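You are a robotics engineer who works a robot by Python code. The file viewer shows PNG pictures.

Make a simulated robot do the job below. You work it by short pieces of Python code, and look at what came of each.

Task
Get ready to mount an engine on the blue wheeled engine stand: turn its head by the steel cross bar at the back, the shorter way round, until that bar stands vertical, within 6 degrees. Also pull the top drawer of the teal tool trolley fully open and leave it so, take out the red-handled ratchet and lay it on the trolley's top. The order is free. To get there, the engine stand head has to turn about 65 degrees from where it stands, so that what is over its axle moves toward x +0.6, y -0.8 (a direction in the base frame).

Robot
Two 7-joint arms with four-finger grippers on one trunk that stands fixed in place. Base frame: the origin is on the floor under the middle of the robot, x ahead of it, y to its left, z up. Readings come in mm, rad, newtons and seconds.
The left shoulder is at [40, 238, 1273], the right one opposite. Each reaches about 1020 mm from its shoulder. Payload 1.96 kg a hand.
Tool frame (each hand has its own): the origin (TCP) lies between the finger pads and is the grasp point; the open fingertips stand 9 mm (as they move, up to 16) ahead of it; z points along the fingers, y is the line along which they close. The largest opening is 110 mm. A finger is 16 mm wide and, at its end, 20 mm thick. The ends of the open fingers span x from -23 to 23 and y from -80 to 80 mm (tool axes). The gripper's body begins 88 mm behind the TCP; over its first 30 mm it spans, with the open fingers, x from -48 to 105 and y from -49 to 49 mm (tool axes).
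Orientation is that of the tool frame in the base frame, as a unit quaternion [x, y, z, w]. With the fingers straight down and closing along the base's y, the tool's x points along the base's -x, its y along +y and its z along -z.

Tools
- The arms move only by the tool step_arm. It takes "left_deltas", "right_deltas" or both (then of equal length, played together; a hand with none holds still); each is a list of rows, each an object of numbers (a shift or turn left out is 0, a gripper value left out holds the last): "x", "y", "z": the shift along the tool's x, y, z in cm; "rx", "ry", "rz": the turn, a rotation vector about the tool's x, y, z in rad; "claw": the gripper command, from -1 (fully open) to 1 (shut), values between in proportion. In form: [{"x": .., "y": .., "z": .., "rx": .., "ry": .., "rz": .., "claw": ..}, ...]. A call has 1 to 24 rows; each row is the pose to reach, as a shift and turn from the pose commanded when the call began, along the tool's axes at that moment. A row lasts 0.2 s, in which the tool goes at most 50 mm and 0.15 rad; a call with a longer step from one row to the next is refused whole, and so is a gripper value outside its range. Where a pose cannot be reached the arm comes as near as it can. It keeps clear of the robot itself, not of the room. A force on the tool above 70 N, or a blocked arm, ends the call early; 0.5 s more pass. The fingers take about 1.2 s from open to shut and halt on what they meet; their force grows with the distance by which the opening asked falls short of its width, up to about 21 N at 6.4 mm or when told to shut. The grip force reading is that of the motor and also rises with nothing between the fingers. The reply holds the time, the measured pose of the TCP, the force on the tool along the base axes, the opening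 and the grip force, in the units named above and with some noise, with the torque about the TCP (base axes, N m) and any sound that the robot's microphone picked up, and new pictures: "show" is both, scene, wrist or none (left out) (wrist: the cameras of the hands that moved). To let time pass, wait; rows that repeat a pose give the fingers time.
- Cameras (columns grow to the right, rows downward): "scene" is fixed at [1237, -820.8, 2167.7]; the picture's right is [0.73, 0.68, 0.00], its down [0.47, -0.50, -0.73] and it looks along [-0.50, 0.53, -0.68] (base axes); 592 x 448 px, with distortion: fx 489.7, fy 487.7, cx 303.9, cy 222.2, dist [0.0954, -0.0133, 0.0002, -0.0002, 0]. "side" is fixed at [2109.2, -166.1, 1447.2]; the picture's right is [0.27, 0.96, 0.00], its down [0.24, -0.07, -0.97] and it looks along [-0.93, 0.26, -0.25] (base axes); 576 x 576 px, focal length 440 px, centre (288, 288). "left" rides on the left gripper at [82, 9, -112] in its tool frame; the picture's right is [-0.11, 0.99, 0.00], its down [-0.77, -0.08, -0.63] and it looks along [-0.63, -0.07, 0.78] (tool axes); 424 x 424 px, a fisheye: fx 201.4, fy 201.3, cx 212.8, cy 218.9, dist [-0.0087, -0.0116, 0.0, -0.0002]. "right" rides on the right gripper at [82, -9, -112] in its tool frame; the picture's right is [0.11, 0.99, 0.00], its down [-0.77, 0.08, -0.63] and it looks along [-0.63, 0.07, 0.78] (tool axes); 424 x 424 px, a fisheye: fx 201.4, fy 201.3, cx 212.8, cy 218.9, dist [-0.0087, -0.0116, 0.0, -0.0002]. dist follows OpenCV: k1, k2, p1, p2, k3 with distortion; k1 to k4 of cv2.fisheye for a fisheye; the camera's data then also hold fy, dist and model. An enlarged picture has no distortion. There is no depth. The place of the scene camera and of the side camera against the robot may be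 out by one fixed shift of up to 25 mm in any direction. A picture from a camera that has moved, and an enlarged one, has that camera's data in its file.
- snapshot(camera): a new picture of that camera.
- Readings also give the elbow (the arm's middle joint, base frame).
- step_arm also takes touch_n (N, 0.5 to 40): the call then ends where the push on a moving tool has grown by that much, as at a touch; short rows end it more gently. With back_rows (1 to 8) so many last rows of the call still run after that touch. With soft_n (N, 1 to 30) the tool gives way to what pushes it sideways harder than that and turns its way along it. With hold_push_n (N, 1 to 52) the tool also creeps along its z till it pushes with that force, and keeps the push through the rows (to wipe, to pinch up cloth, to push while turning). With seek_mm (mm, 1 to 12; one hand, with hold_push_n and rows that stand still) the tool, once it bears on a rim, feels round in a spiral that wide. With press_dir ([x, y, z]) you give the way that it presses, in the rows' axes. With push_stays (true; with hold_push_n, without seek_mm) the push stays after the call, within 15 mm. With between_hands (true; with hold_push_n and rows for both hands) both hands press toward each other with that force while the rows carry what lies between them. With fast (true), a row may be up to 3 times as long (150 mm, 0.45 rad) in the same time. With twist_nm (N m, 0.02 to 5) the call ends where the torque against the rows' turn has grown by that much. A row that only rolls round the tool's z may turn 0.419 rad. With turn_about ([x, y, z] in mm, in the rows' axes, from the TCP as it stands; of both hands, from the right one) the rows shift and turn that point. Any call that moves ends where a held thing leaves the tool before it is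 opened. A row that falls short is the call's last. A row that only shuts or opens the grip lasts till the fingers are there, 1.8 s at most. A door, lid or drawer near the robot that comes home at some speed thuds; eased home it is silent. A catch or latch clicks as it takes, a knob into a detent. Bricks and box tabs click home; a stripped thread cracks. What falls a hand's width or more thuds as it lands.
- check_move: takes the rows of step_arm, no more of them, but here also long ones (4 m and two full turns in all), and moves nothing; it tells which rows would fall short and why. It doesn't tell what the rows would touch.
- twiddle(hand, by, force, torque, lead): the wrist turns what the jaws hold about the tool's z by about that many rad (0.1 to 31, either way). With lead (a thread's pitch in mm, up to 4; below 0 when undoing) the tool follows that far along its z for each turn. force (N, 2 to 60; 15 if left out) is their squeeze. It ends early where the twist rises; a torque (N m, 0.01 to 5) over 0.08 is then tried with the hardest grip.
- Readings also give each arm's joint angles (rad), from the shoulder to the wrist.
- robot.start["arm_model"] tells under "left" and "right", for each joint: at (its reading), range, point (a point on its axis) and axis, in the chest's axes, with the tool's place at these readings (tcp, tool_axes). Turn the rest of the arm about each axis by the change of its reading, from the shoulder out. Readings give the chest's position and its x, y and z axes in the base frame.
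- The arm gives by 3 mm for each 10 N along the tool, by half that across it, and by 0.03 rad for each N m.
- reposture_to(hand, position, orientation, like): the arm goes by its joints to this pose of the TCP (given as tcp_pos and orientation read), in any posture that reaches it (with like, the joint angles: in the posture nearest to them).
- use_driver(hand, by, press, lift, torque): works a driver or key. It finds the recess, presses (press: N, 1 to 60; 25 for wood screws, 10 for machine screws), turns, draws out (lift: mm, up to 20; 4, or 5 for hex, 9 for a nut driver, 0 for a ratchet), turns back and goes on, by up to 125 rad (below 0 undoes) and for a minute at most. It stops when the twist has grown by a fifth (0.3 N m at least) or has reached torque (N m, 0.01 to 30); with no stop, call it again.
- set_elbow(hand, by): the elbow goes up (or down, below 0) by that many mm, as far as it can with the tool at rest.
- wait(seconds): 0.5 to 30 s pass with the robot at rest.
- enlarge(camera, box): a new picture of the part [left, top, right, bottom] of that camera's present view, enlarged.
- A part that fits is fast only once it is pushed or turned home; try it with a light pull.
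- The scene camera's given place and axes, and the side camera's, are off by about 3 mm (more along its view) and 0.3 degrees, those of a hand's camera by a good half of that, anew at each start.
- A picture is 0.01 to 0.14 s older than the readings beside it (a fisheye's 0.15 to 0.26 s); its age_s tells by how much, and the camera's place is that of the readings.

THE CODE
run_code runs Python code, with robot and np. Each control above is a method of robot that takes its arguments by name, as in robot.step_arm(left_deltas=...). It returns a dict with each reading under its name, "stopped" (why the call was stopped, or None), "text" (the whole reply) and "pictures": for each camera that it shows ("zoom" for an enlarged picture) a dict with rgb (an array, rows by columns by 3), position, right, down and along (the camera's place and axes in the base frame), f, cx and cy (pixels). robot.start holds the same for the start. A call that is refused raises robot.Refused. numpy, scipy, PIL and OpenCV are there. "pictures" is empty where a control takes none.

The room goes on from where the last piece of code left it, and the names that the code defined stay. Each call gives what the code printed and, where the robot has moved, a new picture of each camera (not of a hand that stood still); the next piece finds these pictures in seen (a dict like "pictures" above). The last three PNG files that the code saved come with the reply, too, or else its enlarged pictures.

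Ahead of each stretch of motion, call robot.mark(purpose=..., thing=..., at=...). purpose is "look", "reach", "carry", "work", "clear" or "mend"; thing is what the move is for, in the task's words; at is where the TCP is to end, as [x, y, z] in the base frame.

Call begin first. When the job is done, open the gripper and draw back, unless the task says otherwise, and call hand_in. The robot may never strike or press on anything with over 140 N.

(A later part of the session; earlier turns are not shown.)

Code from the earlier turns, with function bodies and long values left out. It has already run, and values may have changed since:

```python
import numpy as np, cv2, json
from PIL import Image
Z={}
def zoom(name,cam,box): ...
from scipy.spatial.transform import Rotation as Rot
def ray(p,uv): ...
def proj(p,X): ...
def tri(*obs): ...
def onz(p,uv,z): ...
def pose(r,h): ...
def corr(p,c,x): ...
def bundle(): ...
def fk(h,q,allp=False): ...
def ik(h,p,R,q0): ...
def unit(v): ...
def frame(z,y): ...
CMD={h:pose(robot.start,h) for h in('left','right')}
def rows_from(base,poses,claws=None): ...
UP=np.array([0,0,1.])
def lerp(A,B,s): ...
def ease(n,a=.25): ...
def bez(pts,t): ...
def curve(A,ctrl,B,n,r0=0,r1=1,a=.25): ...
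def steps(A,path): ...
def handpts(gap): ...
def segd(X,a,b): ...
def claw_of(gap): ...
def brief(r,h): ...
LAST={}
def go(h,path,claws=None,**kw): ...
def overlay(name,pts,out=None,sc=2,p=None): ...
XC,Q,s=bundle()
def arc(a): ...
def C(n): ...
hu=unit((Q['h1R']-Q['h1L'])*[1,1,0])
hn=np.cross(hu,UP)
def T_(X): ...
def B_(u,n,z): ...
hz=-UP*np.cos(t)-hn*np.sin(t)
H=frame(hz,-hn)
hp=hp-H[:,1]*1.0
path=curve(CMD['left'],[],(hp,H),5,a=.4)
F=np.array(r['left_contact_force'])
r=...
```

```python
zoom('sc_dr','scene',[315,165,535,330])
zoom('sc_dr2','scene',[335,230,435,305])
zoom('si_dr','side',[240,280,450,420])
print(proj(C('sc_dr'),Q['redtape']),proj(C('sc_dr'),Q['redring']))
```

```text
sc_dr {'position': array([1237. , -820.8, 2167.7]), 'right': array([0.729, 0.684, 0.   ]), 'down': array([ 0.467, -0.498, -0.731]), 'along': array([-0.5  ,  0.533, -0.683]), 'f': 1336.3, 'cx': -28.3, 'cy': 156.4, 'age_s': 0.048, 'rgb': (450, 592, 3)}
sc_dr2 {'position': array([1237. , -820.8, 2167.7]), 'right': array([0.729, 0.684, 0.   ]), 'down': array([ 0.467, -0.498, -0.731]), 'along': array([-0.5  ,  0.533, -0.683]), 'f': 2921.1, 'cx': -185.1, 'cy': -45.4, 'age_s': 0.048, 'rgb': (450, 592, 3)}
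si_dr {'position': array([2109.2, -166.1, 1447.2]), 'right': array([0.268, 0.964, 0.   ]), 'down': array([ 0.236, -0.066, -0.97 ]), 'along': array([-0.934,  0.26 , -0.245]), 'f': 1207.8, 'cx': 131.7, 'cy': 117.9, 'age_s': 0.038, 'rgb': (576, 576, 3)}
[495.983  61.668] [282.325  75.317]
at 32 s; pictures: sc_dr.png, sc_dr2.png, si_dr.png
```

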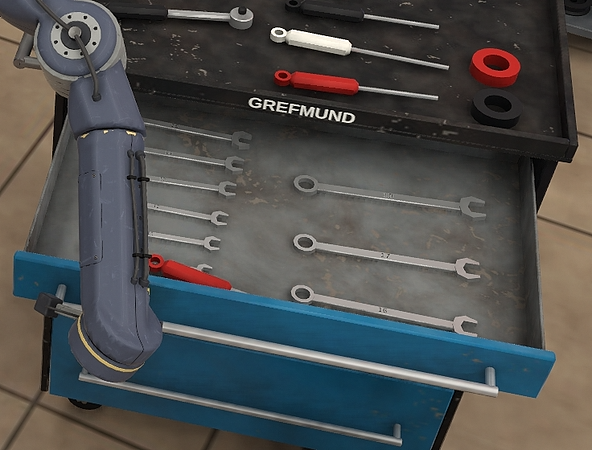

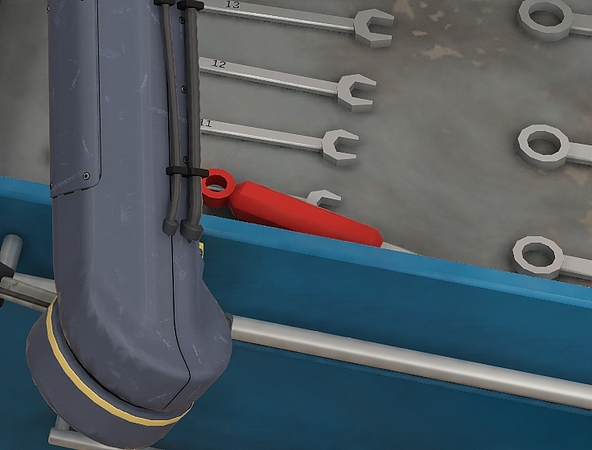

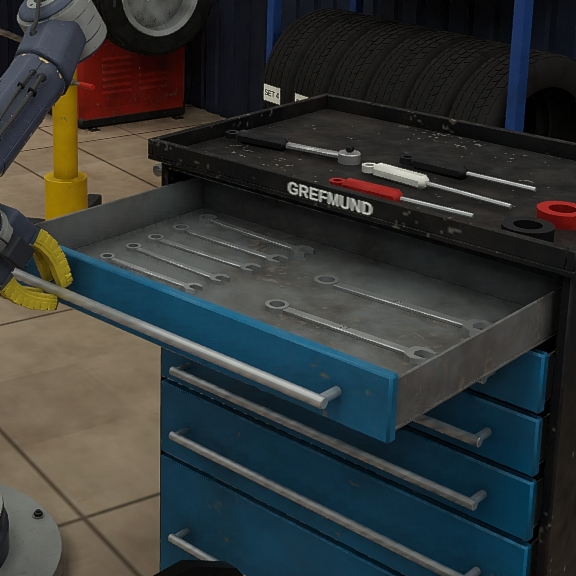

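```python
w1=tri((C('sc_dr2'),(545,14)),(C('si_dr'),(326,279)));w2=tri((C('sc_dr2'),(544,142)),(C('si_dr'),(277,303)))
print(T_(w1[0]),w1[1],T_(w2[0]),w2[1])
print('handle R',T_(tri((C('sc_dr'),(497,391)),(C('si_dr'),(324,402)))[0]))
zf=w2[0][2]-5
for n,uv,dz in [('ring',(217,183),14),('h0',(238,200),10),('h1',(378,241),10),('sh',(410,255),10),('w10',(322,197),4),('w11',(340,145),4)]:
    X=onz(C('sc_dr2'),uv,zf+dz);print(n,X,T_(X))
print('front top inner',T_(onz(C('sc_dr2'),(400,251),852)),T_(onz(C('sc_dr2'),(400,267),852)))
# black ratchet on top for size
for uv in [(143,104),(153,105),(197,109),(251,112)]:print(T_(onz(C('sc_trol'),uv,902)))
zoom('sc_top','scene',[335,120,455,210])
```

```text
[305.232   1.686 791.458] [0.4, 0.4] [313.186 121.125 792.523] [0.5, 0.5]
handle R [557.555 341.832 817.37 ]
ring [566.466 255.856 801.523] [117.108 216.906 801.523]
h0 [582.78  256.565 797.523] [131.756 224.122 797.523]
h1 [666.041 288.274 797.523] [220.012 236.318 797.523]
sh [686.905 292.301 797.523] [240.246 242.81  797.523]
w10 [616.757 299.245 791.523] [182.061 203.017 791.523]
w11 [598.771 343.342 791.523] [187.474 155.702 791.523]
front top inner [232.01  290.524 852.   ] [233.355 302.912 852.   ]
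[ -52.434 -198.034  902.   ]
[ -31.29  -199.822  902.   ]
[  60.907 -209.015  902.   ]
[ 172.088 -226.771  902.   ]
sc_top {'position': array([1237. , -820.8, 2167.7]), 'right': array([0.729, 0.684, 0.   ]), 'down': array([ 0.467, -0.498, -0.731]), 'along': array([-0.5  ,  0.533, -0.683]), 'f': 2438.1, 'cx': -154.1, 'cy': 509.7, 'age_s': 0.048, 'rgb': (450, 592, 3)}
at 32 s; pictures: sc_top.png
```

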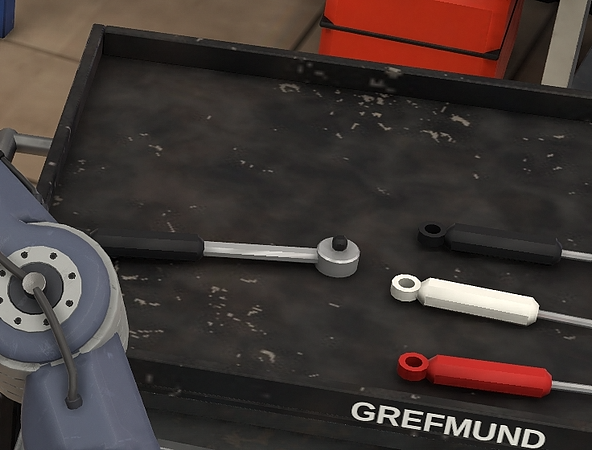

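```python
# finger outline from the earlier picture of the right hand (gap 12.7)
p_,R__=np.array([470.9,-546.3,1079.6]),Rot.from_quat([0.664,0.246,0.665,-0.236]).as_matrix()
for uv in [(56,72),(80,71.5),(100,74),(120,79),(140,87),(155,97),(165,104),(155,120),(56,100),(100,102),(125,108)]:
    o,d=ray(C('sc_stand2'),uv);o=R__.T@(o-p_);d=R__.T@d;print(uv,(o+d*(23-o[0])/d[0]).round())
rd=unit(B_(240,242.8,0)-B_(117,219,0));rn=np.cross(rd,UP)
tl=np.radians(6);Gz=-UP*np.cos(tl)+rn*np.sin(tl);GR=frame(Gz,-rn)
gp=B_(205,234,804);pre=(gp-Gz*85,GR)
A=(hp+hn*342,H);CMD['left']=A
path=[A]+curve(A,[A[0]-hz*90,pre[0]+UP*70+hn*40],pre,14,.2,.95)
print(steps(A,path))
for p,R in path:
    X=np.array([T_(x) for x in p+handpts(34)@R.T]);print(T_(p).round(),round(np.hypot(np.maximum(abs(X[:,1]-297)-9,0),np.maximum(X[:,2]-852,0)).min()))
c=robot.check_move(left_deltas=rows_from(A,path+[(gp,GR)]))['text'];print(c);assert 'every row' in c
robot.mark(purpose='clear',thing='top drawer handle of the tool trolley',at=A[0].tolist())
r=go('left',[A],[claw_of(28)])
robot.mark(purpose='reach',thing='red-handled ratchet',at=gp.tolist())
r=go('left',path[1:],[claw_of(28)]*4+[claw_of(42)]*10)
```

```text
(56, 72) [ 23. -51. -94.]
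(80, 71.5) [ 23. -53. -72.]
(100, 74) [ 23. -51. -53.]
(120, 79) [ 23. -47. -34.]
(140, 87) [ 23. -39. -13.]
(155, 97) [ 23. -29.   3.]
(165, 104) [ 23. -22.  14.]
(155, 120) [23. -5.  9.]
(56, 100) [ 23. -21. -84.]
(100, 102) [ 23. -21. -44.]
(125, 108) [ 23. -16. -20.]
(np.float64(22.543370188591304), 0.11180315946687314)
[100. 343. 815.] 0
[100. 346. 818.] 1
[101. 352. 827.] 7
[106. 358. 843.] 16
[116. 357. 862.] 30
[128. 349. 879.] 33
[141. 336. 892.] 38
[154. 321. 903.] 39
[167. 305. 911.] 41
[180. 286. 915.] 44
[191. 267. 915.] 45
[201. 248. 910.] 44
[205. 234. 900.] 39
[207. 228. 892.] 34
[207. 225. 889.] 32
every row is in reach
off aim [-1.306 -1.607 -1.793] [0.003 0.007 0.002]
stopped: None | t 33.1 | pos [610.6, 135.7, 813.5] | F [-0.5, 0.8, -0.2] | T [0.0, 0.02, 0.01] | gap 29.6 4.3 | q [1.311, -0.042, -2.093, 0.759, -2.374, 2.271, -2.615]
off aim [-0.95  -0.555 -1.234] [ 0.002  0.006 -0.005]
stopped: None | t 36.3 | pos [648.1, 291.0, 887.3] | F [0.2, -0.9, -0.1] | T [-0.02, -0.02, -0.05] | gap 43.6 4.0 | q [1.255, 0.75, -1.475, 1.485, -2.217, 1.609, -2.585]
at 36 s; pictures: scene, left, side
```

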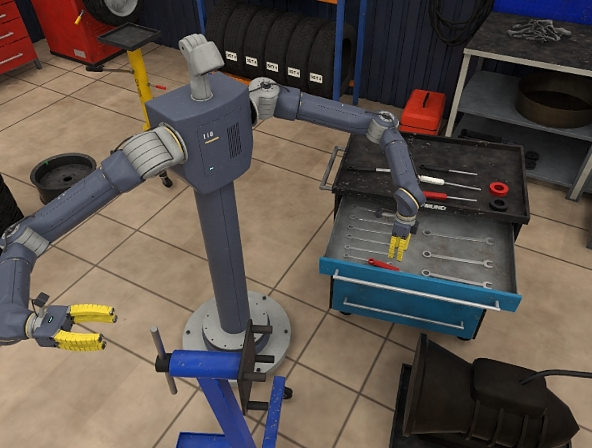

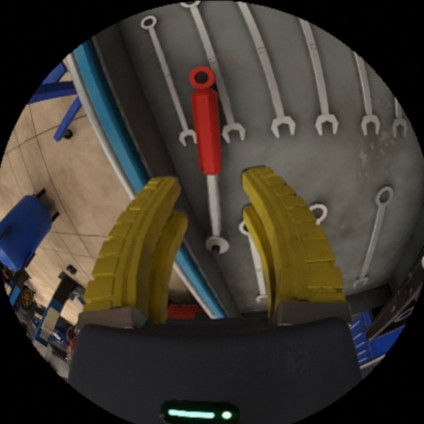

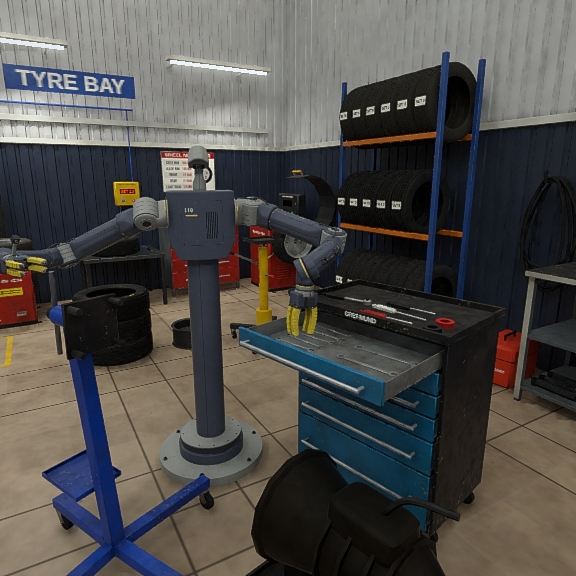

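```python
p=zoom('le_r','left',[150,55,270,200]);overlay('le_r',[],sc=2)
p=zoom('le_r2','left',[160,160,270,270]);overlay('le_r2',[],sc=2)
p=zoom('sc_r','scene',[335,230,435,305]);overlay('sc_r',[],sc=2)
```

```text
le_r {'position': array([562. , 285. , 998.2]), 'right': array([-0.2  ,  0.975, -0.099]), 'down': array([0.745, 0.217, 0.631]), 'along': array([ 0.637,  0.052, -0.769]), 'f': 405.4, 'cx': 220.4, 'cy': 461.9, 'age_s': 0.19, 'rgb': (424, 424, 3)}
le_r2 {'position': array([562. , 285. , 998.2]), 'right': array([-0.2  ,  0.975, -0.099]), 'down': array([0.745, 0.217, 0.631]), 'along': array([ 0.637,  0.052, -0.769]), 'f': 732.1, 'cx': 202.9, 'cy': 227.6, 'age_s': 0.19, 'rgb': (424, 424, 3)}
sc_r {'position': array([1237. , -820.8, 2167.7]), 'right': array([0.729, 0.684, 0.   ]), 'down': array([ 0.467, -0.498, -0.731]), 'along': array([-0.5  ,  0.533, -0.683]), 'f': 2921.1, 'cx': -185.1, 'cy': -45.4, 'age_s': 0.021, 'rgb': (450, 592, 3)}
at 36 s; pictures: le_r.png, le_r2.png, sc_r.png
```

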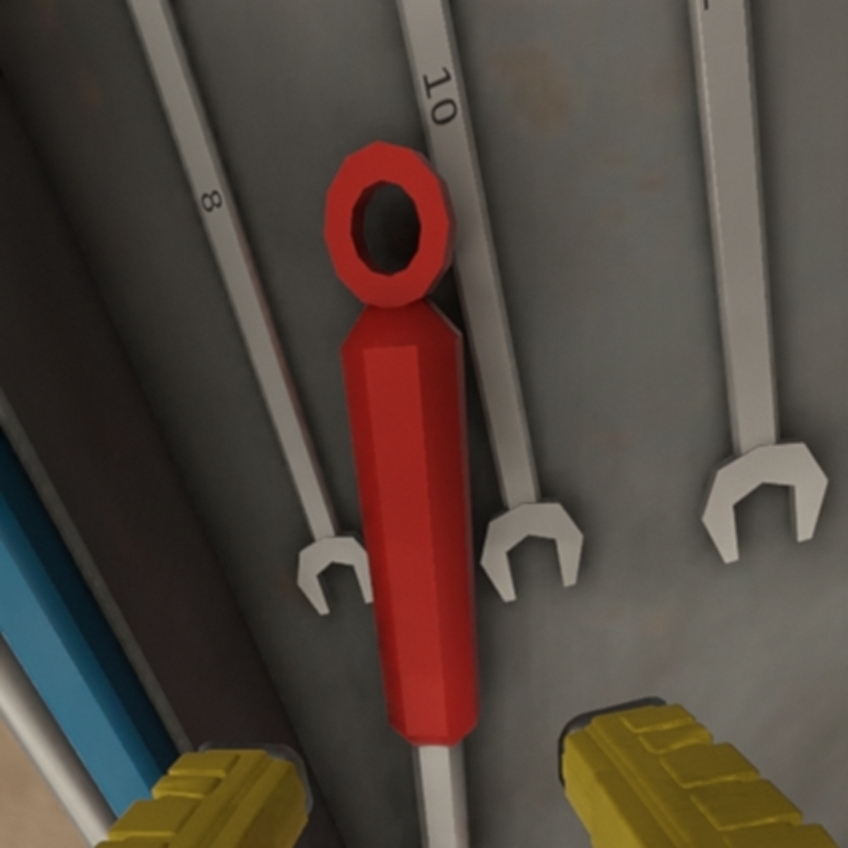

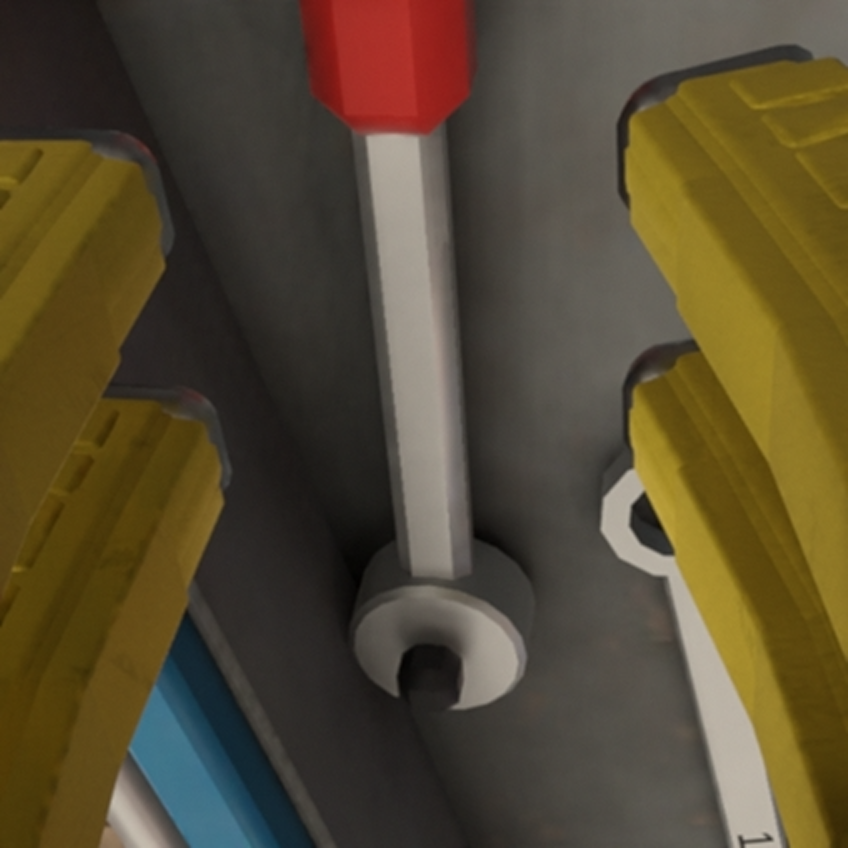

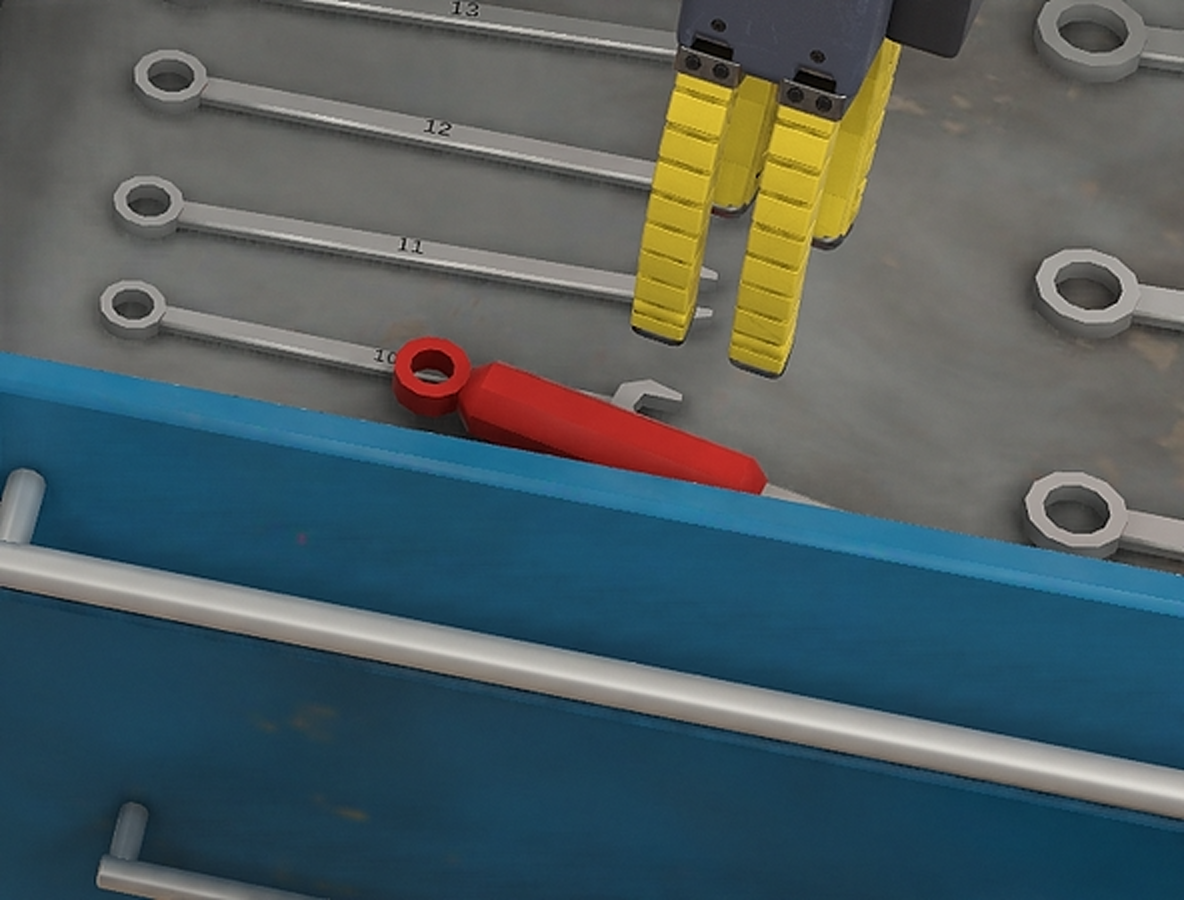

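```python
def h2(uv):return ((uv[0]+.5)/2-.5,(uv[1]+.5)/2-.5)
for n,a,b in [('ringtop',(385,226),(433,360)),('w10tip',(571,586),(682,396)),('w11tipA',(731,562),(712,311)),('w11tipB',(805,541),(718,272)),('htop0',(390,348),(488,380)),('htop1',(423,738),(752,468))]:
    X,e=tri((C('le_r'),h2(a)),(C('sc_r'),h2(b)));print(n,T_(X),e)
def oz(n,uv,z):return T_(onz(C(n),h2(uv),z)).round(1)
for z in (797,802):
    print(z,'hL',oz('le_r',(342,350),z),oz('le_r',(461,337),z),'hR',oz('le_r',(389,725),z),oz('le_r',(479,720),z),'hend',oz('le_r',(437,745),z+5))
    print('  shank',oz('le_r2',(354,140),z),oz('le_r2',(445,135),z),oz('le_r2',(398,560),z),oz('le_r2',(472,560),z),'head',oz('le_r2',(440,650),z+8),oz('le_r2',(352,640),z+8),oz('le_r2',(527,655),z+8))
print('w8',oz('le_r',(325,613),791),oz('le_r',(369,602),791),oz('le_r',(297,580),791),'w10',oz('le_r',(508,601),791),oz('le_r',(571,586),791))
print('wall foot',oz('le_r',(0,70),787),oz('le_r',(345,845),787),oz('le_r2',(100,0),787),oz('le_r2',(470,845),787))
print('wall top',oz('le_r',(0,385),845),oz('le_r',(185,755),845),'blue',oz('le_r',(0,465),852),oz('le_r',(150,785),852),oz('le_r',(0,610),852))
```

```text
ringtop [115.9   216.401 803.818] [0.5, 0.5]
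w10tip [192.752 196.966 787.014] [0.8, 0.8]
w11tipA [197.366 159.312 787.896] [1.0, 1.0]
w11tipB [197.052 142.877 788.837] [1.2, 1.2]
htop0 [133.573 221.437 804.758] [0.7, 0.7]
htop1 [215.667 240.08  806.19 ] [2.3, 2.3]
797 hL [130.5 232.4 797. ] [135.6 208.3 797. ] hR [211.4 250.9 797. ] [216.1 227.  797. ] hend [218.  238.7 802. ]
  shank [219.8 247.  797. ] [222.5 233.3 797. ] [305.  266.7 797. ] [307.9 252.9 797. ] head [322.2 262.8 805. ] [316.2 278.7 805. ] [326.8 246.8 805. ]
802 hL [130.5 231.3 802. ] [135.4 207.9 802. ] hR [209.3 249.3 802. ] [213.9 226.  802. ] hend [215.7 237.5 807. ]
  shank [217.6 245.6 802. ] [220.1 232.2 802. ] [300.6 264.8 802. ] [303.4 251.4 802. ] head [317.2 260.9 810. ] [311.4 276.4 810. ] [321.6 245.3 810. ]
w8 [180.6 258.4 791. ] [181.  246.4 791. ] [171.1 262.1 791. ] w10 [190.1 212.7 791. ] [190.7 197.  791. ]
wall foot [ 71.5 281.1 787. ] [250.7 281.4 787. ] [192.5 280.3 787. ] [406.2 281.6 787. ]
wall top [117.8 279.  845. ] [187.  281.8 845. ] blue [127.8 282.1 852. ] [188.8 288.7 852. ] [148.3 297.6 852. ]
at 36 s; pictures: none, as the robot has not moved
```

```python
p=zoom('sc_f','scene',[40,285,140,360]);overlay('sc_f',[],sc=2)
p=zoom('si_f','side',[260,265,356,361]);overlay('si_f',[],sc=2)
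im=Z['sc_stand2']['rgb'][55:215,10:200];Image.fromarray(cv2.resize(im,None,fx=6,fy=6,interpolation=cv2.INTER_CUBIC)).save('old.png')
```

```text
sc_f {'position': array([1237. , -820.8, 2167.7]), 'right': array([0.729, 0.684, 0.   ]), 'down': array([ 0.467, -0.498, -0.731]), 'along': array([-0.5  ,  0.533, -0.683]), 'f': 2956.9, 'cx': 1557.9, 'cy': -370.7, 'age_s': 0.021, 'rgb': (450, 592, 3)}
si_f {'position': array([2109.2, -166.1, 1447.2]), 'right': array([0.268, 0.964, 0.   ]), 'down': array([ 0.236, -0.066, -0.97 ]), 'along': array([-0.934,  0.26 , -0.245]), 'f': 2642.2, 'cx': 168.0, 'cy': 138.0, 'age_s': 0.046, 'rgb': (576, 576, 3)}
at 36 s; pictures: sc_f.png, si_f.png, old.png
```

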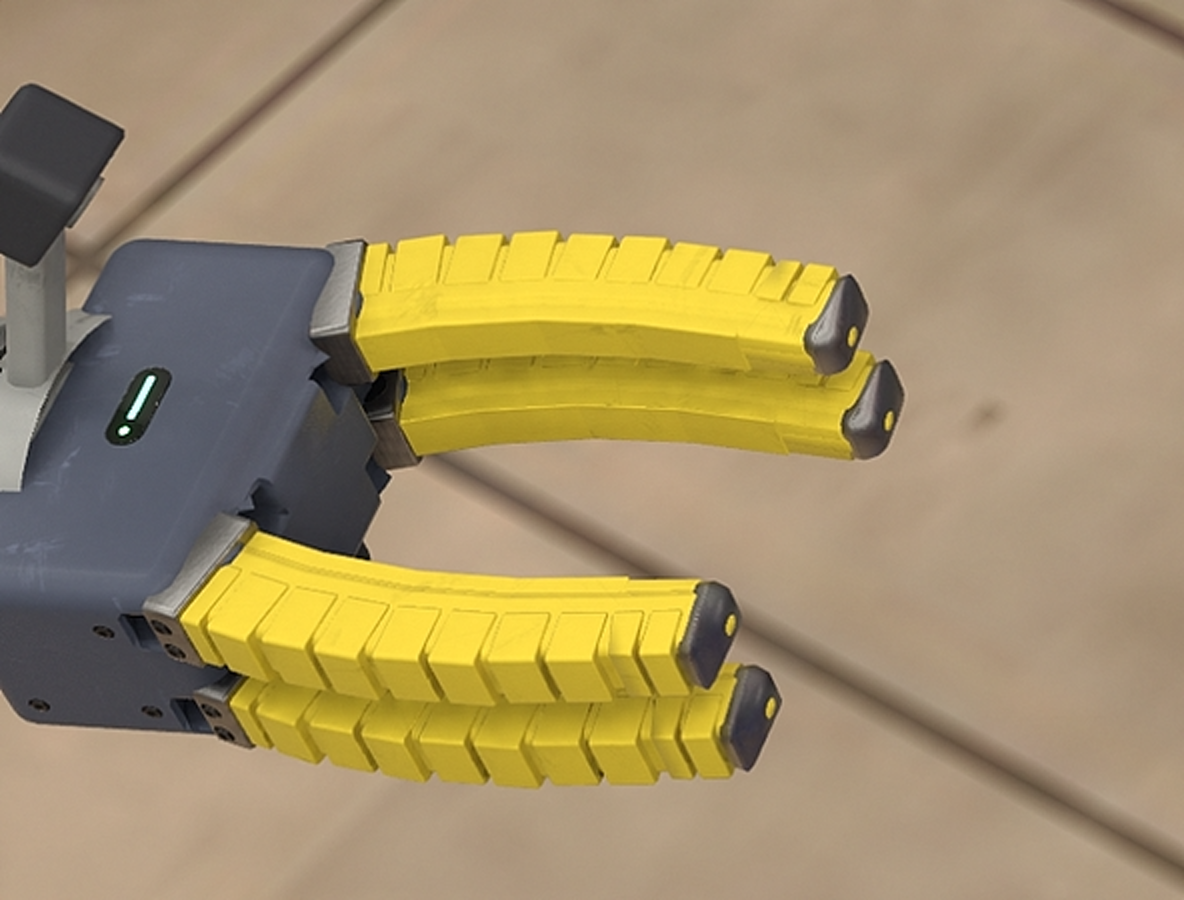

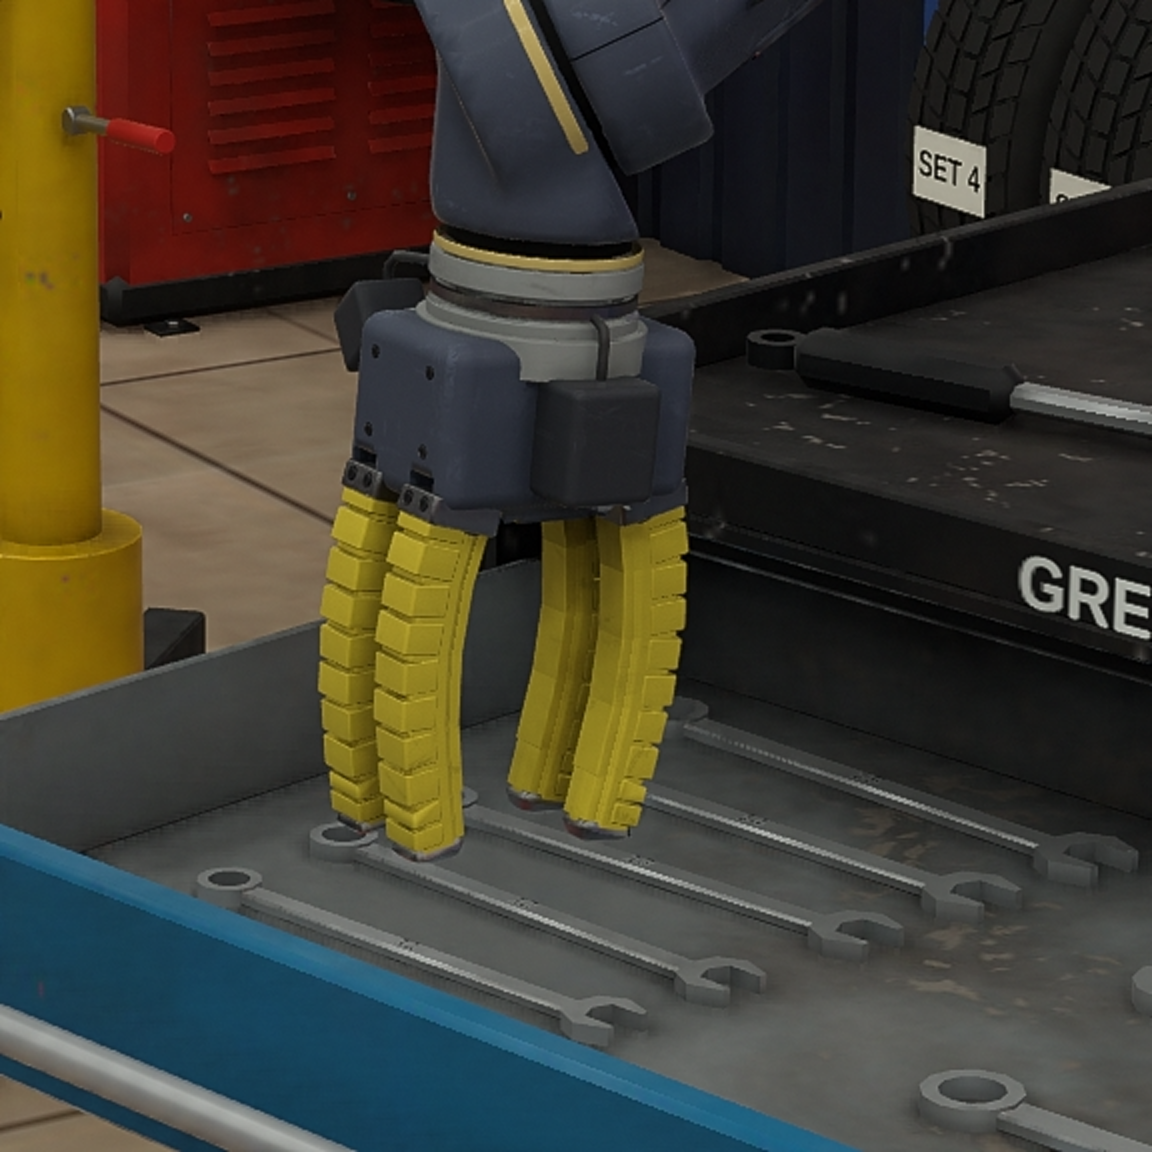

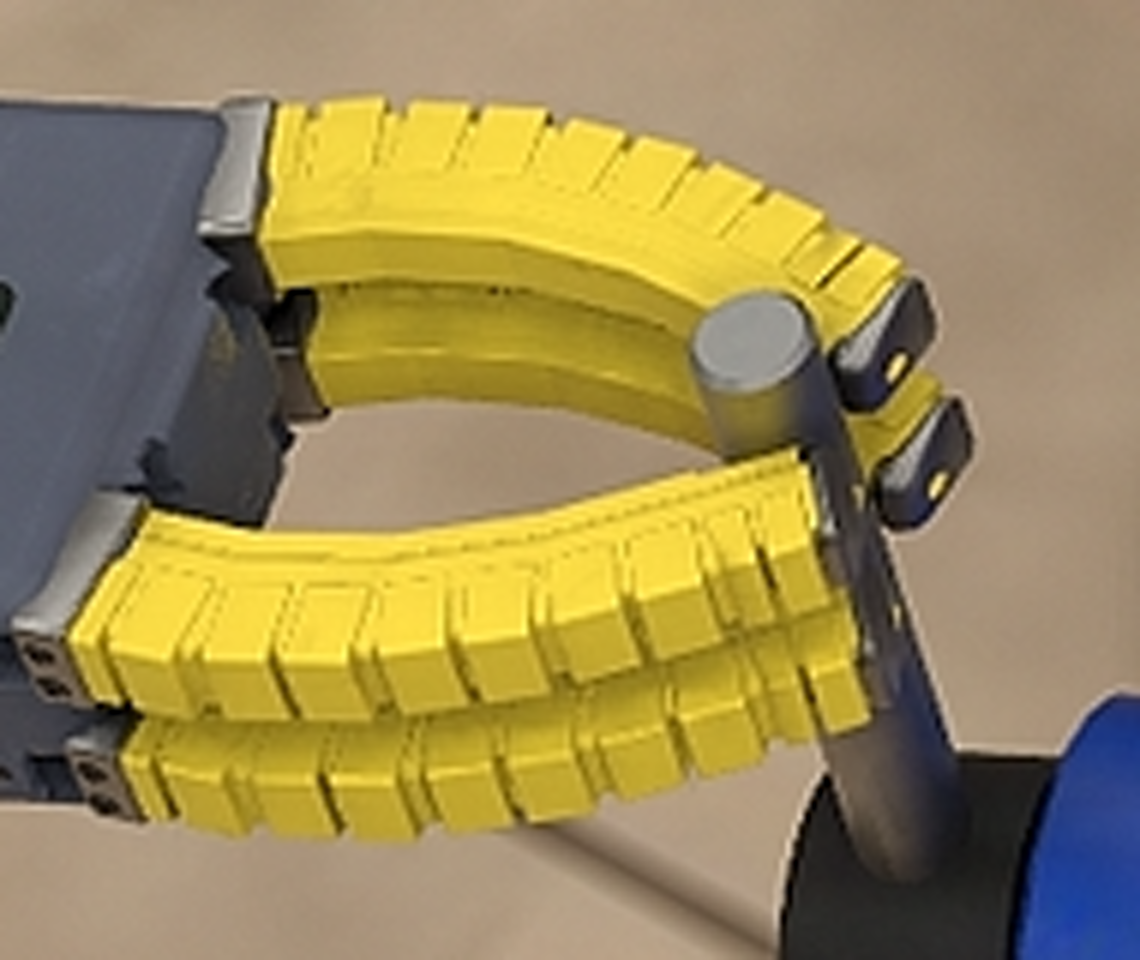

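```python
def tool_outline(cam,p_,R__,uvs,x=23):
    out=[]
    for uv in uvs:
        o,d=ray(C(cam),uv);o=R__.T@(o-p_);d=R__.T@d;out.append((o+d*(x-o[0])/d[0])[1:].round(1).tolist())
    return out
pn,Rn=pose(LAST['r'],'right')
print('56 far outer',tool_outline('sc_f',pn,Rn,[h2(u) for u in[(366,240),(446,236),(557,231),(667,238),(772,254),(836,267),(853,275)]]))
print('56 near outer',tool_outline('sc_f',pn,Rn,[h2(u) for u in[(172,617),(245,635),(365,648),(477,654),(598,657),(677,653),(698,657)]]))
print('56 inner',tool_outline('sc_f',pn,Rn,[h2(u) for u in[(740,338),(803,345),(822,345),(628,577),(697,580),(718,584)]]))
def h6(u):return ((u[0]+.5)/6-.5+10,(u[1]+.5)/6-.5+55)
print('13 far outer',tool_outline('sc_stand2',p_,R__,[h6(u) for u in[(274,100),(385,96),(548,108),(697,148),(825,212),(900,265),(922,280)]]))
print('13 near outer',tool_outline('sc_stand2',p_,R__,[h6(u) for u in[(62,635),(170,655),(345,660),(528,643),(698,590),(810,548),(835,545)]]))
print('13 inner',tool_outline('sc_stand2',p_,R__,[h6(u) for u in[(832,352),(852,368),(700,472),(798,450),(820,452)]]))
```

```text
56 far outer [[-49.5, -94.5], [-51.7, -78.0], [-54.6, -54.9], [-54.3, -30.9], [-51.7, -7.1], [-49.2, 7.6], [-47.4, 11.9]]
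56 near outer [[44.9, -95.7], [48.0, -79.3], [49.4, -54.1], [49.3, -31.1], [48.4, -6.7], [46.4, 8.7], [47.1, 13.2]]
56 inner [[-29.9, -6.1], [-29.0, 7.7], [-29.3, 11.6], [29.5, -7.7], [29.3, 6.5], [29.9, 11.0]]
13 far outer [[-51.6, -94.5], [-53.3, -78.1], [-52.6, -53.0], [-46.7, -28.5], [-36.4, -6.2], [-27.7, 7.5], [-25.2, 11.4]]
13 near outer [[42.3, -94.4], [44.6, -78.0], [43.9, -52.9], [39.6, -27.9], [29.5, -6.3], [21.5, 7.8], [20.8, 11.2]]
13 inner [[-11.9, 1.7], [-9.3, 5.3], [9.8, -11.7], [5.2, 1.4], [5.4, 4.7]]
at 36 s; pictures: none, as the robot has not moved
```

```python
print('w16 ring',oz('sc_r',(1075,510),790))
CMD['left']=pose(LAST['r'],'left')
yw=np.radians(11);rd=hu*np.cos(yw)+hn*np.sin(yw);rn=np.cross(rd,UP)
Gz=unit(-UP+rn*np.tan(np.radians(8))-rd*np.tan(np.radians(5)));GR=frame(Gz,-rn)
gp=B_(195,233.3,803.5)
mid=(gp-Gz*9,GR)
path=curve(CMD['left'],[gp-Gz*45],mid,8,0,.6,a=.4)
c=robot.check_move(left_deltas=rows_from(CMD['left'],path+[(gp,GR)]))['text'];print(c);assert 'every row' in c
robot.mark(purpose='reach',thing='red-handled ratchet',at=gp.tolist())
r=go('left',path,[claw_of(32)]*8);print(T_(r['left_tcp_pos']))
if not r['stopped'] and np.linalg.norm(r['left_contact_force'])<4:
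    r=go('left',[(gp-Gz*d,GR) for d in(6.5,4.5,3,1.5,0)],touch_n=3);print(T_(r['left_tcp_pos']))
p=zoom('le_g','left',[130,80,300,270]);overlay('le_g',[],sc=2)
```

```text
w16 ring [316.3 216.3 790. ]
every row is in reach
off aim [ 1.385 -1.928  0.321] [-0.    -0.006  0.006]
stopped: None | t 38.2 | pos [644.4, 278.4, 812.7] | F [0.4, 0.4, 0.0] | T [-0.02, -0.03, -0.01] | gap 34.1 3.1 | q [1.143, 0.691, -1.461, 1.339, -2.142, 1.508, -2.641]
[196.289 234.58  812.7  ]
off aim [0.645 1.397 1.   ] [ 0.002 -0.006  0.004]
stopped: stopped in row 5 (left hand): the force on the tool changed by as much as was asked; the commanded pose now lies on the row's line, as far along as the tool got | t 39.9 | pos [643.3, 280.3, 804.5] | F [-0.2, -0.3, 1.0] | T [0.01, 0.02, 0.03] | gap 34.1 4.5 | q [1.133, 0.686, -1.463, 1.328, -2.142, 1.496, -2.641]
[196.237 232.385 804.5  ]
le_g {'position': array([565.9, 281.6, 921.8]), 'right': array([-0.212,  0.966, -0.147]), 'down': array([0.78 , 0.258, 0.57 ]), 'along': array([ 0.589,  0.006, -0.808]), 'f': 355.3, 'cx': 205.8, 'cy': 324.8, 'age_s': 0.191, 'rgb': (424, 424, 3)}
at 40 s; pictures: scene, left, side, le_g.png
```

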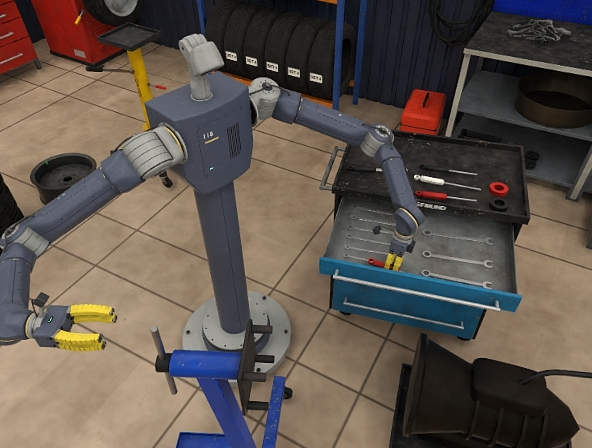

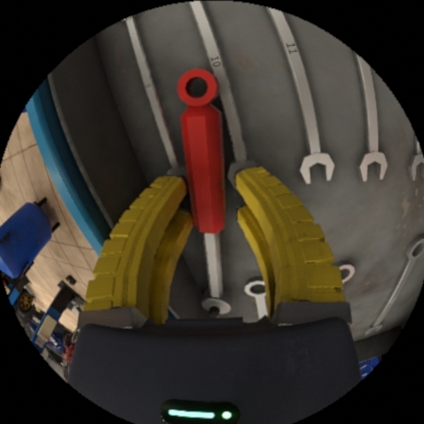

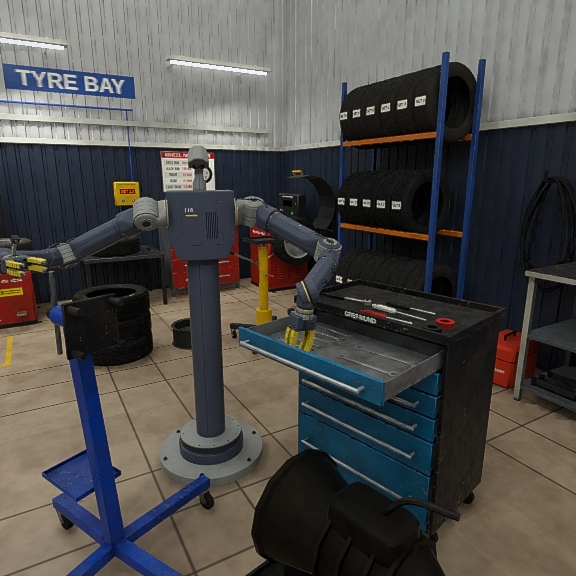

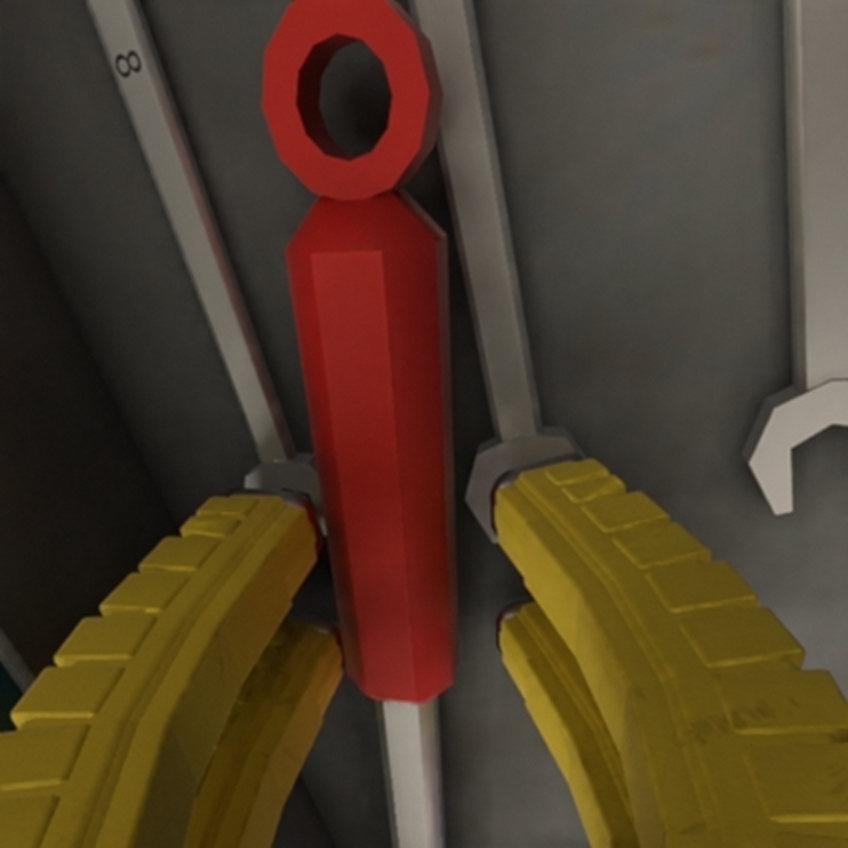

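```python
A=CMD['left'];g2=(A[0]+rn*1.5+UP*0.3,A[1])
r=go('left',[g2,g2],[1,1]);print(T_(r['left_tcp_pos']))
p=zoom('le_g2','left',[130,60,300,320]);overlay('le_g2',[],sc=2)
```

```text
off aim [ 0.044 -1.171  0.9  ] [-0.002  0.001 -0.004]
stopped: None | t 40.6 | pos [643.8, 277.7, 805.7] | F [-0.1, -1.1, 2.6] | T [0.01, 0.03, -0.1] | gap 23.0 21.1 | q [1.134, 0.684, -1.464, 1.33, -2.142, 1.497, -2.639]
[195.426 234.905 805.7  ]
le_g2 {'position': array([564.7, 279.1, 924.1]), 'right': array([-0.211,  0.967, -0.147]), 'down': array([0.78 , 0.257, 0.57 ]), 'along': array([ 0.589,  0.006, -0.808]), 'f': 244.3, 'cx': 207.2, 'cy': 278.0, 'age_s': 0.188, 'rgb': (424, 424, 3)}
at 41 s; pictures: scene, left, side, le_g2.png
```

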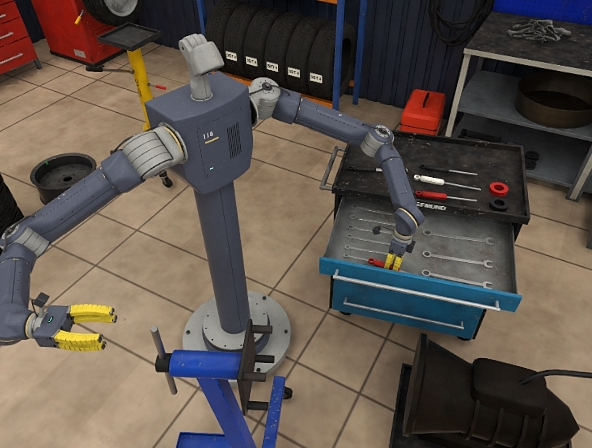

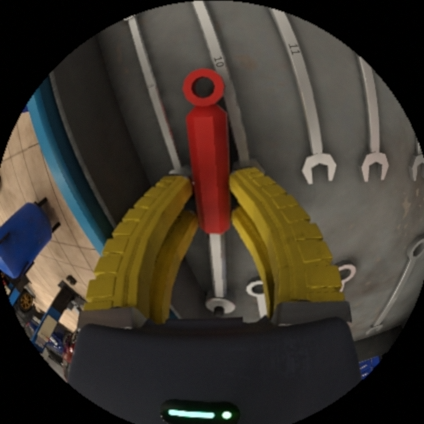

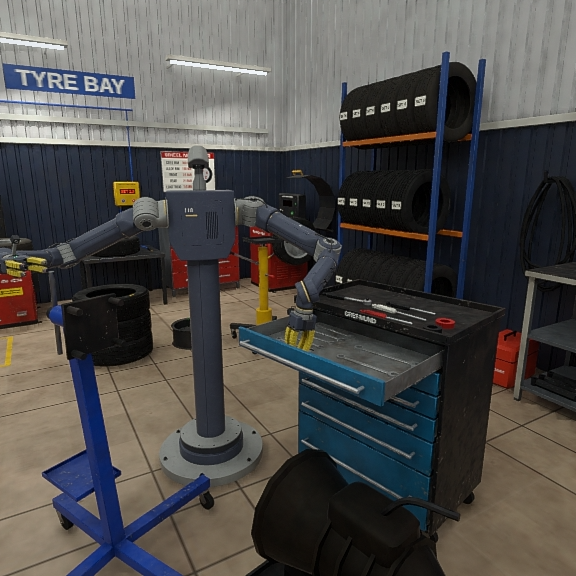

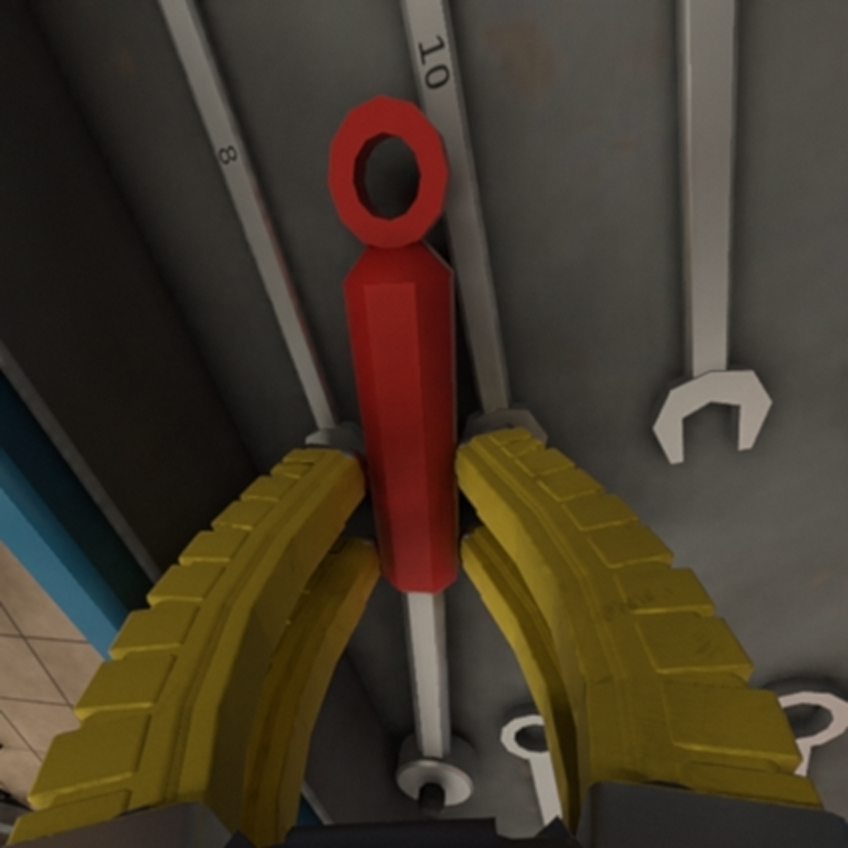

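```python
A=CMD['left'];GRIP=pose(LAST['r'],'left')
PL=B_(50,-122,908);RP=Rot.from_rotvec(UP*np.radians(12)).as_matrix()@A[1]
print((-RP[:,0])@hu,(-RP[:,0])@hn)
robot.mark(purpose='carry',thing='red-handled ratchet',at=PL.tolist())
r=go('left',curve(A,[A[0]+UP*20],(A[0]+UP*45-hn*6,A[1]),5,a=.45));print(T_(r['left_tcp_pos']))
p=zoom('le_g3','left',[130,60,300,320]);overlay('le_g3',[],sc=2)
p=zoom('si_g3','side',[260,290,356,386])
```

```text
0.9965104013086525 -0.020947673481009454
off aim [ 0.926 -3.033  1.1  ] [ 0.001  0.006 -0.001]
stopped: None | t 41.9 | pos [641.8, 281.1, 850.9] | F [0.0, -0.4, -3.7] | T [-0.04, 0.11, 0.01] | gap 22.1 21.6 | q [1.201, 0.724, -1.471, 1.405, -2.129, 1.562, -2.627]
[195.306 230.962 850.9  ]
le_g3 {'position': array([564.1, 282.6, 967. ]), 'right': array([-0.213,  0.966, -0.147]), 'down': array([0.783, 0.258, 0.565]), 'along': array([ 0.584,  0.005, -0.812]), 'f': 244.3, 'cx': 207.2, 'cy': 278.0, 'age_s': 0.183, 'rgb': (424, 424, 3)}
si_g3 {'position': array([2109.2, -166.1, 1447.2]), 'right': array([0.268, 0.964, 0.   ]), 'down': array([ 0.236, -0.066, -0.97 ]), 'along': array([-0.934,  0.26 , -0.245]), 'f': 2642.2, 'cx': 168.0, 'cy': -12.0, 'age_s': 0.039, 'rgb': (576, 576, 3)}
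at 42 s; pictures: scene, left, side, le_g3.png, si_g3.png
```

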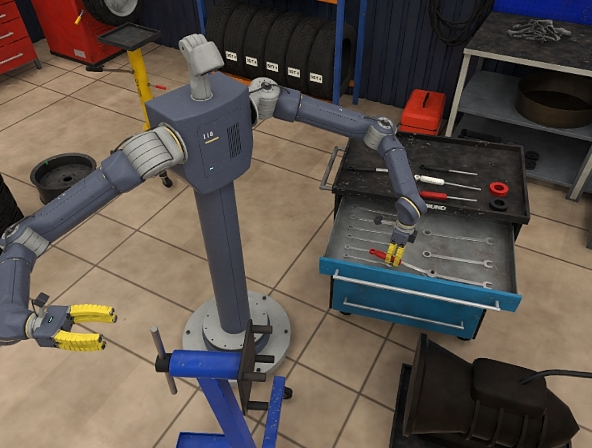

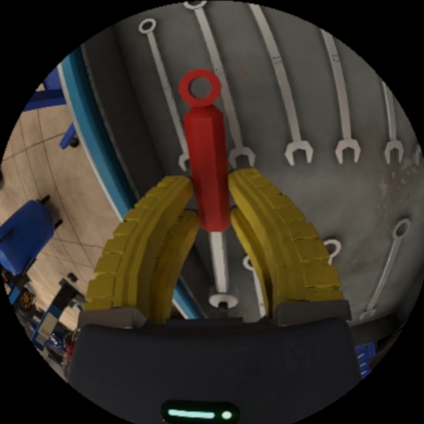

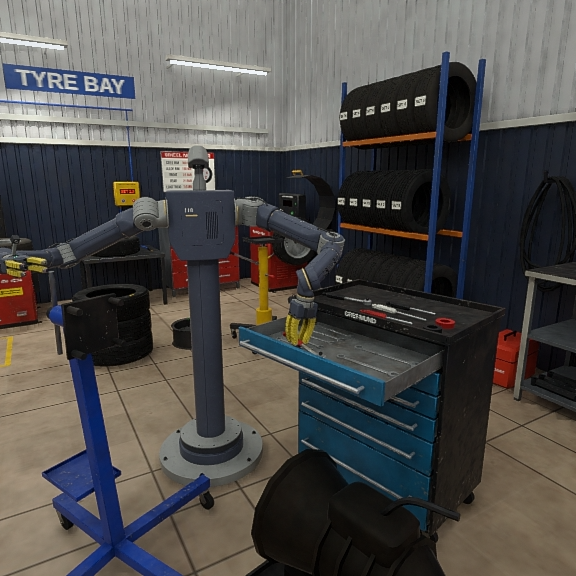

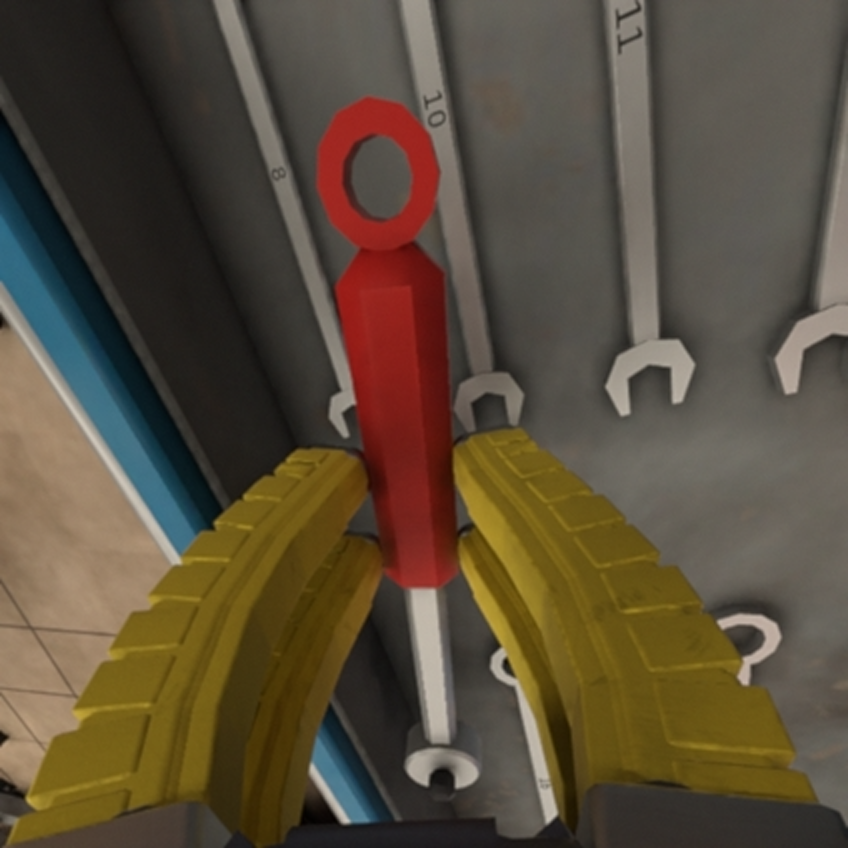

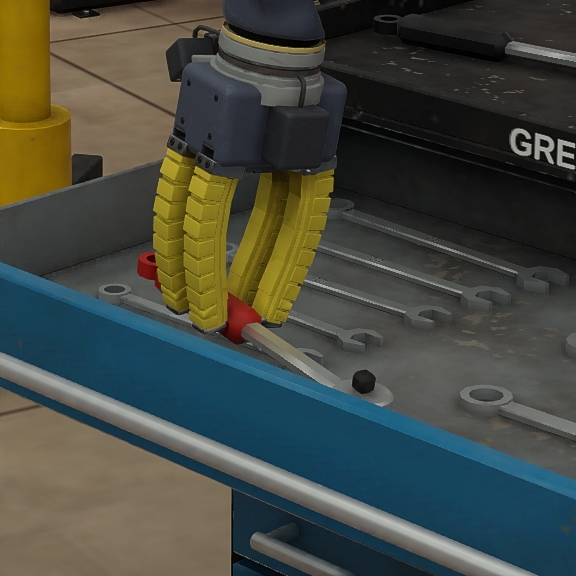

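```python
w=robot.wait(seconds=0.8);brief(w,'left')
p=zoom('le_g4','left',[130,60,300,320]);overlay('le_g4',[],sc=2)
p=zoom('si_g4','side',[260,290,356,386])
p=zoom('sc_g4','scene',[350,220,450,295])
```

```text
stopped: None | t 42.7 | pos [641.8, 281.1, 850.4] | F [-0.3, -0.2, -3.8] | T [-0.05, 0.13, -0.01] | gap 22.1 21.8 | q [1.201, 0.724, -1.471, 1.403, -2.129, 1.56, -2.628]
le_g4 {'position': array([564.2, 282.5, 966.5]), 'right': array([-0.213,  0.966, -0.147]), 'down': array([0.784, 0.258, 0.565]), 'along': array([ 0.583,  0.005, -0.812]), 'f': 244.3, 'cx': 207.2, 'cy': 278.0, 'age_s': 0.18, 'rgb': (424, 424, 3)}
si_g4 {'position': array([2109.2, -166.1, 1447.2]), 'right': array([0.268, 0.964, 0.   ]), 'down': array([ 0.236, -0.066, -0.97 ]), 'along': array([-0.934,  0.26 , -0.245]), 'f': 2642.2, 'cx': 168.0, 'cy': -12.0, 'age_s': 0.035, 'rgb': (576, 576, 3)}
sc_g4 {'position': array([1237. , -820.8, 2167.7]), 'right': array([0.729, 0.684, 0.   ]), 'down': array([ 0.467, -0.498, -0.731]), 'along': array([-0.5  ,  0.533, -0.683]), 'f': 2930.6, 'cx': -275.3, 'cy': 13.5, 'age_s': 0.045, 'rgb': (450, 592, 3)}
at 43 s; pictures: scene, side, le_g4.png, si_g4.png, sc_g4.png
```

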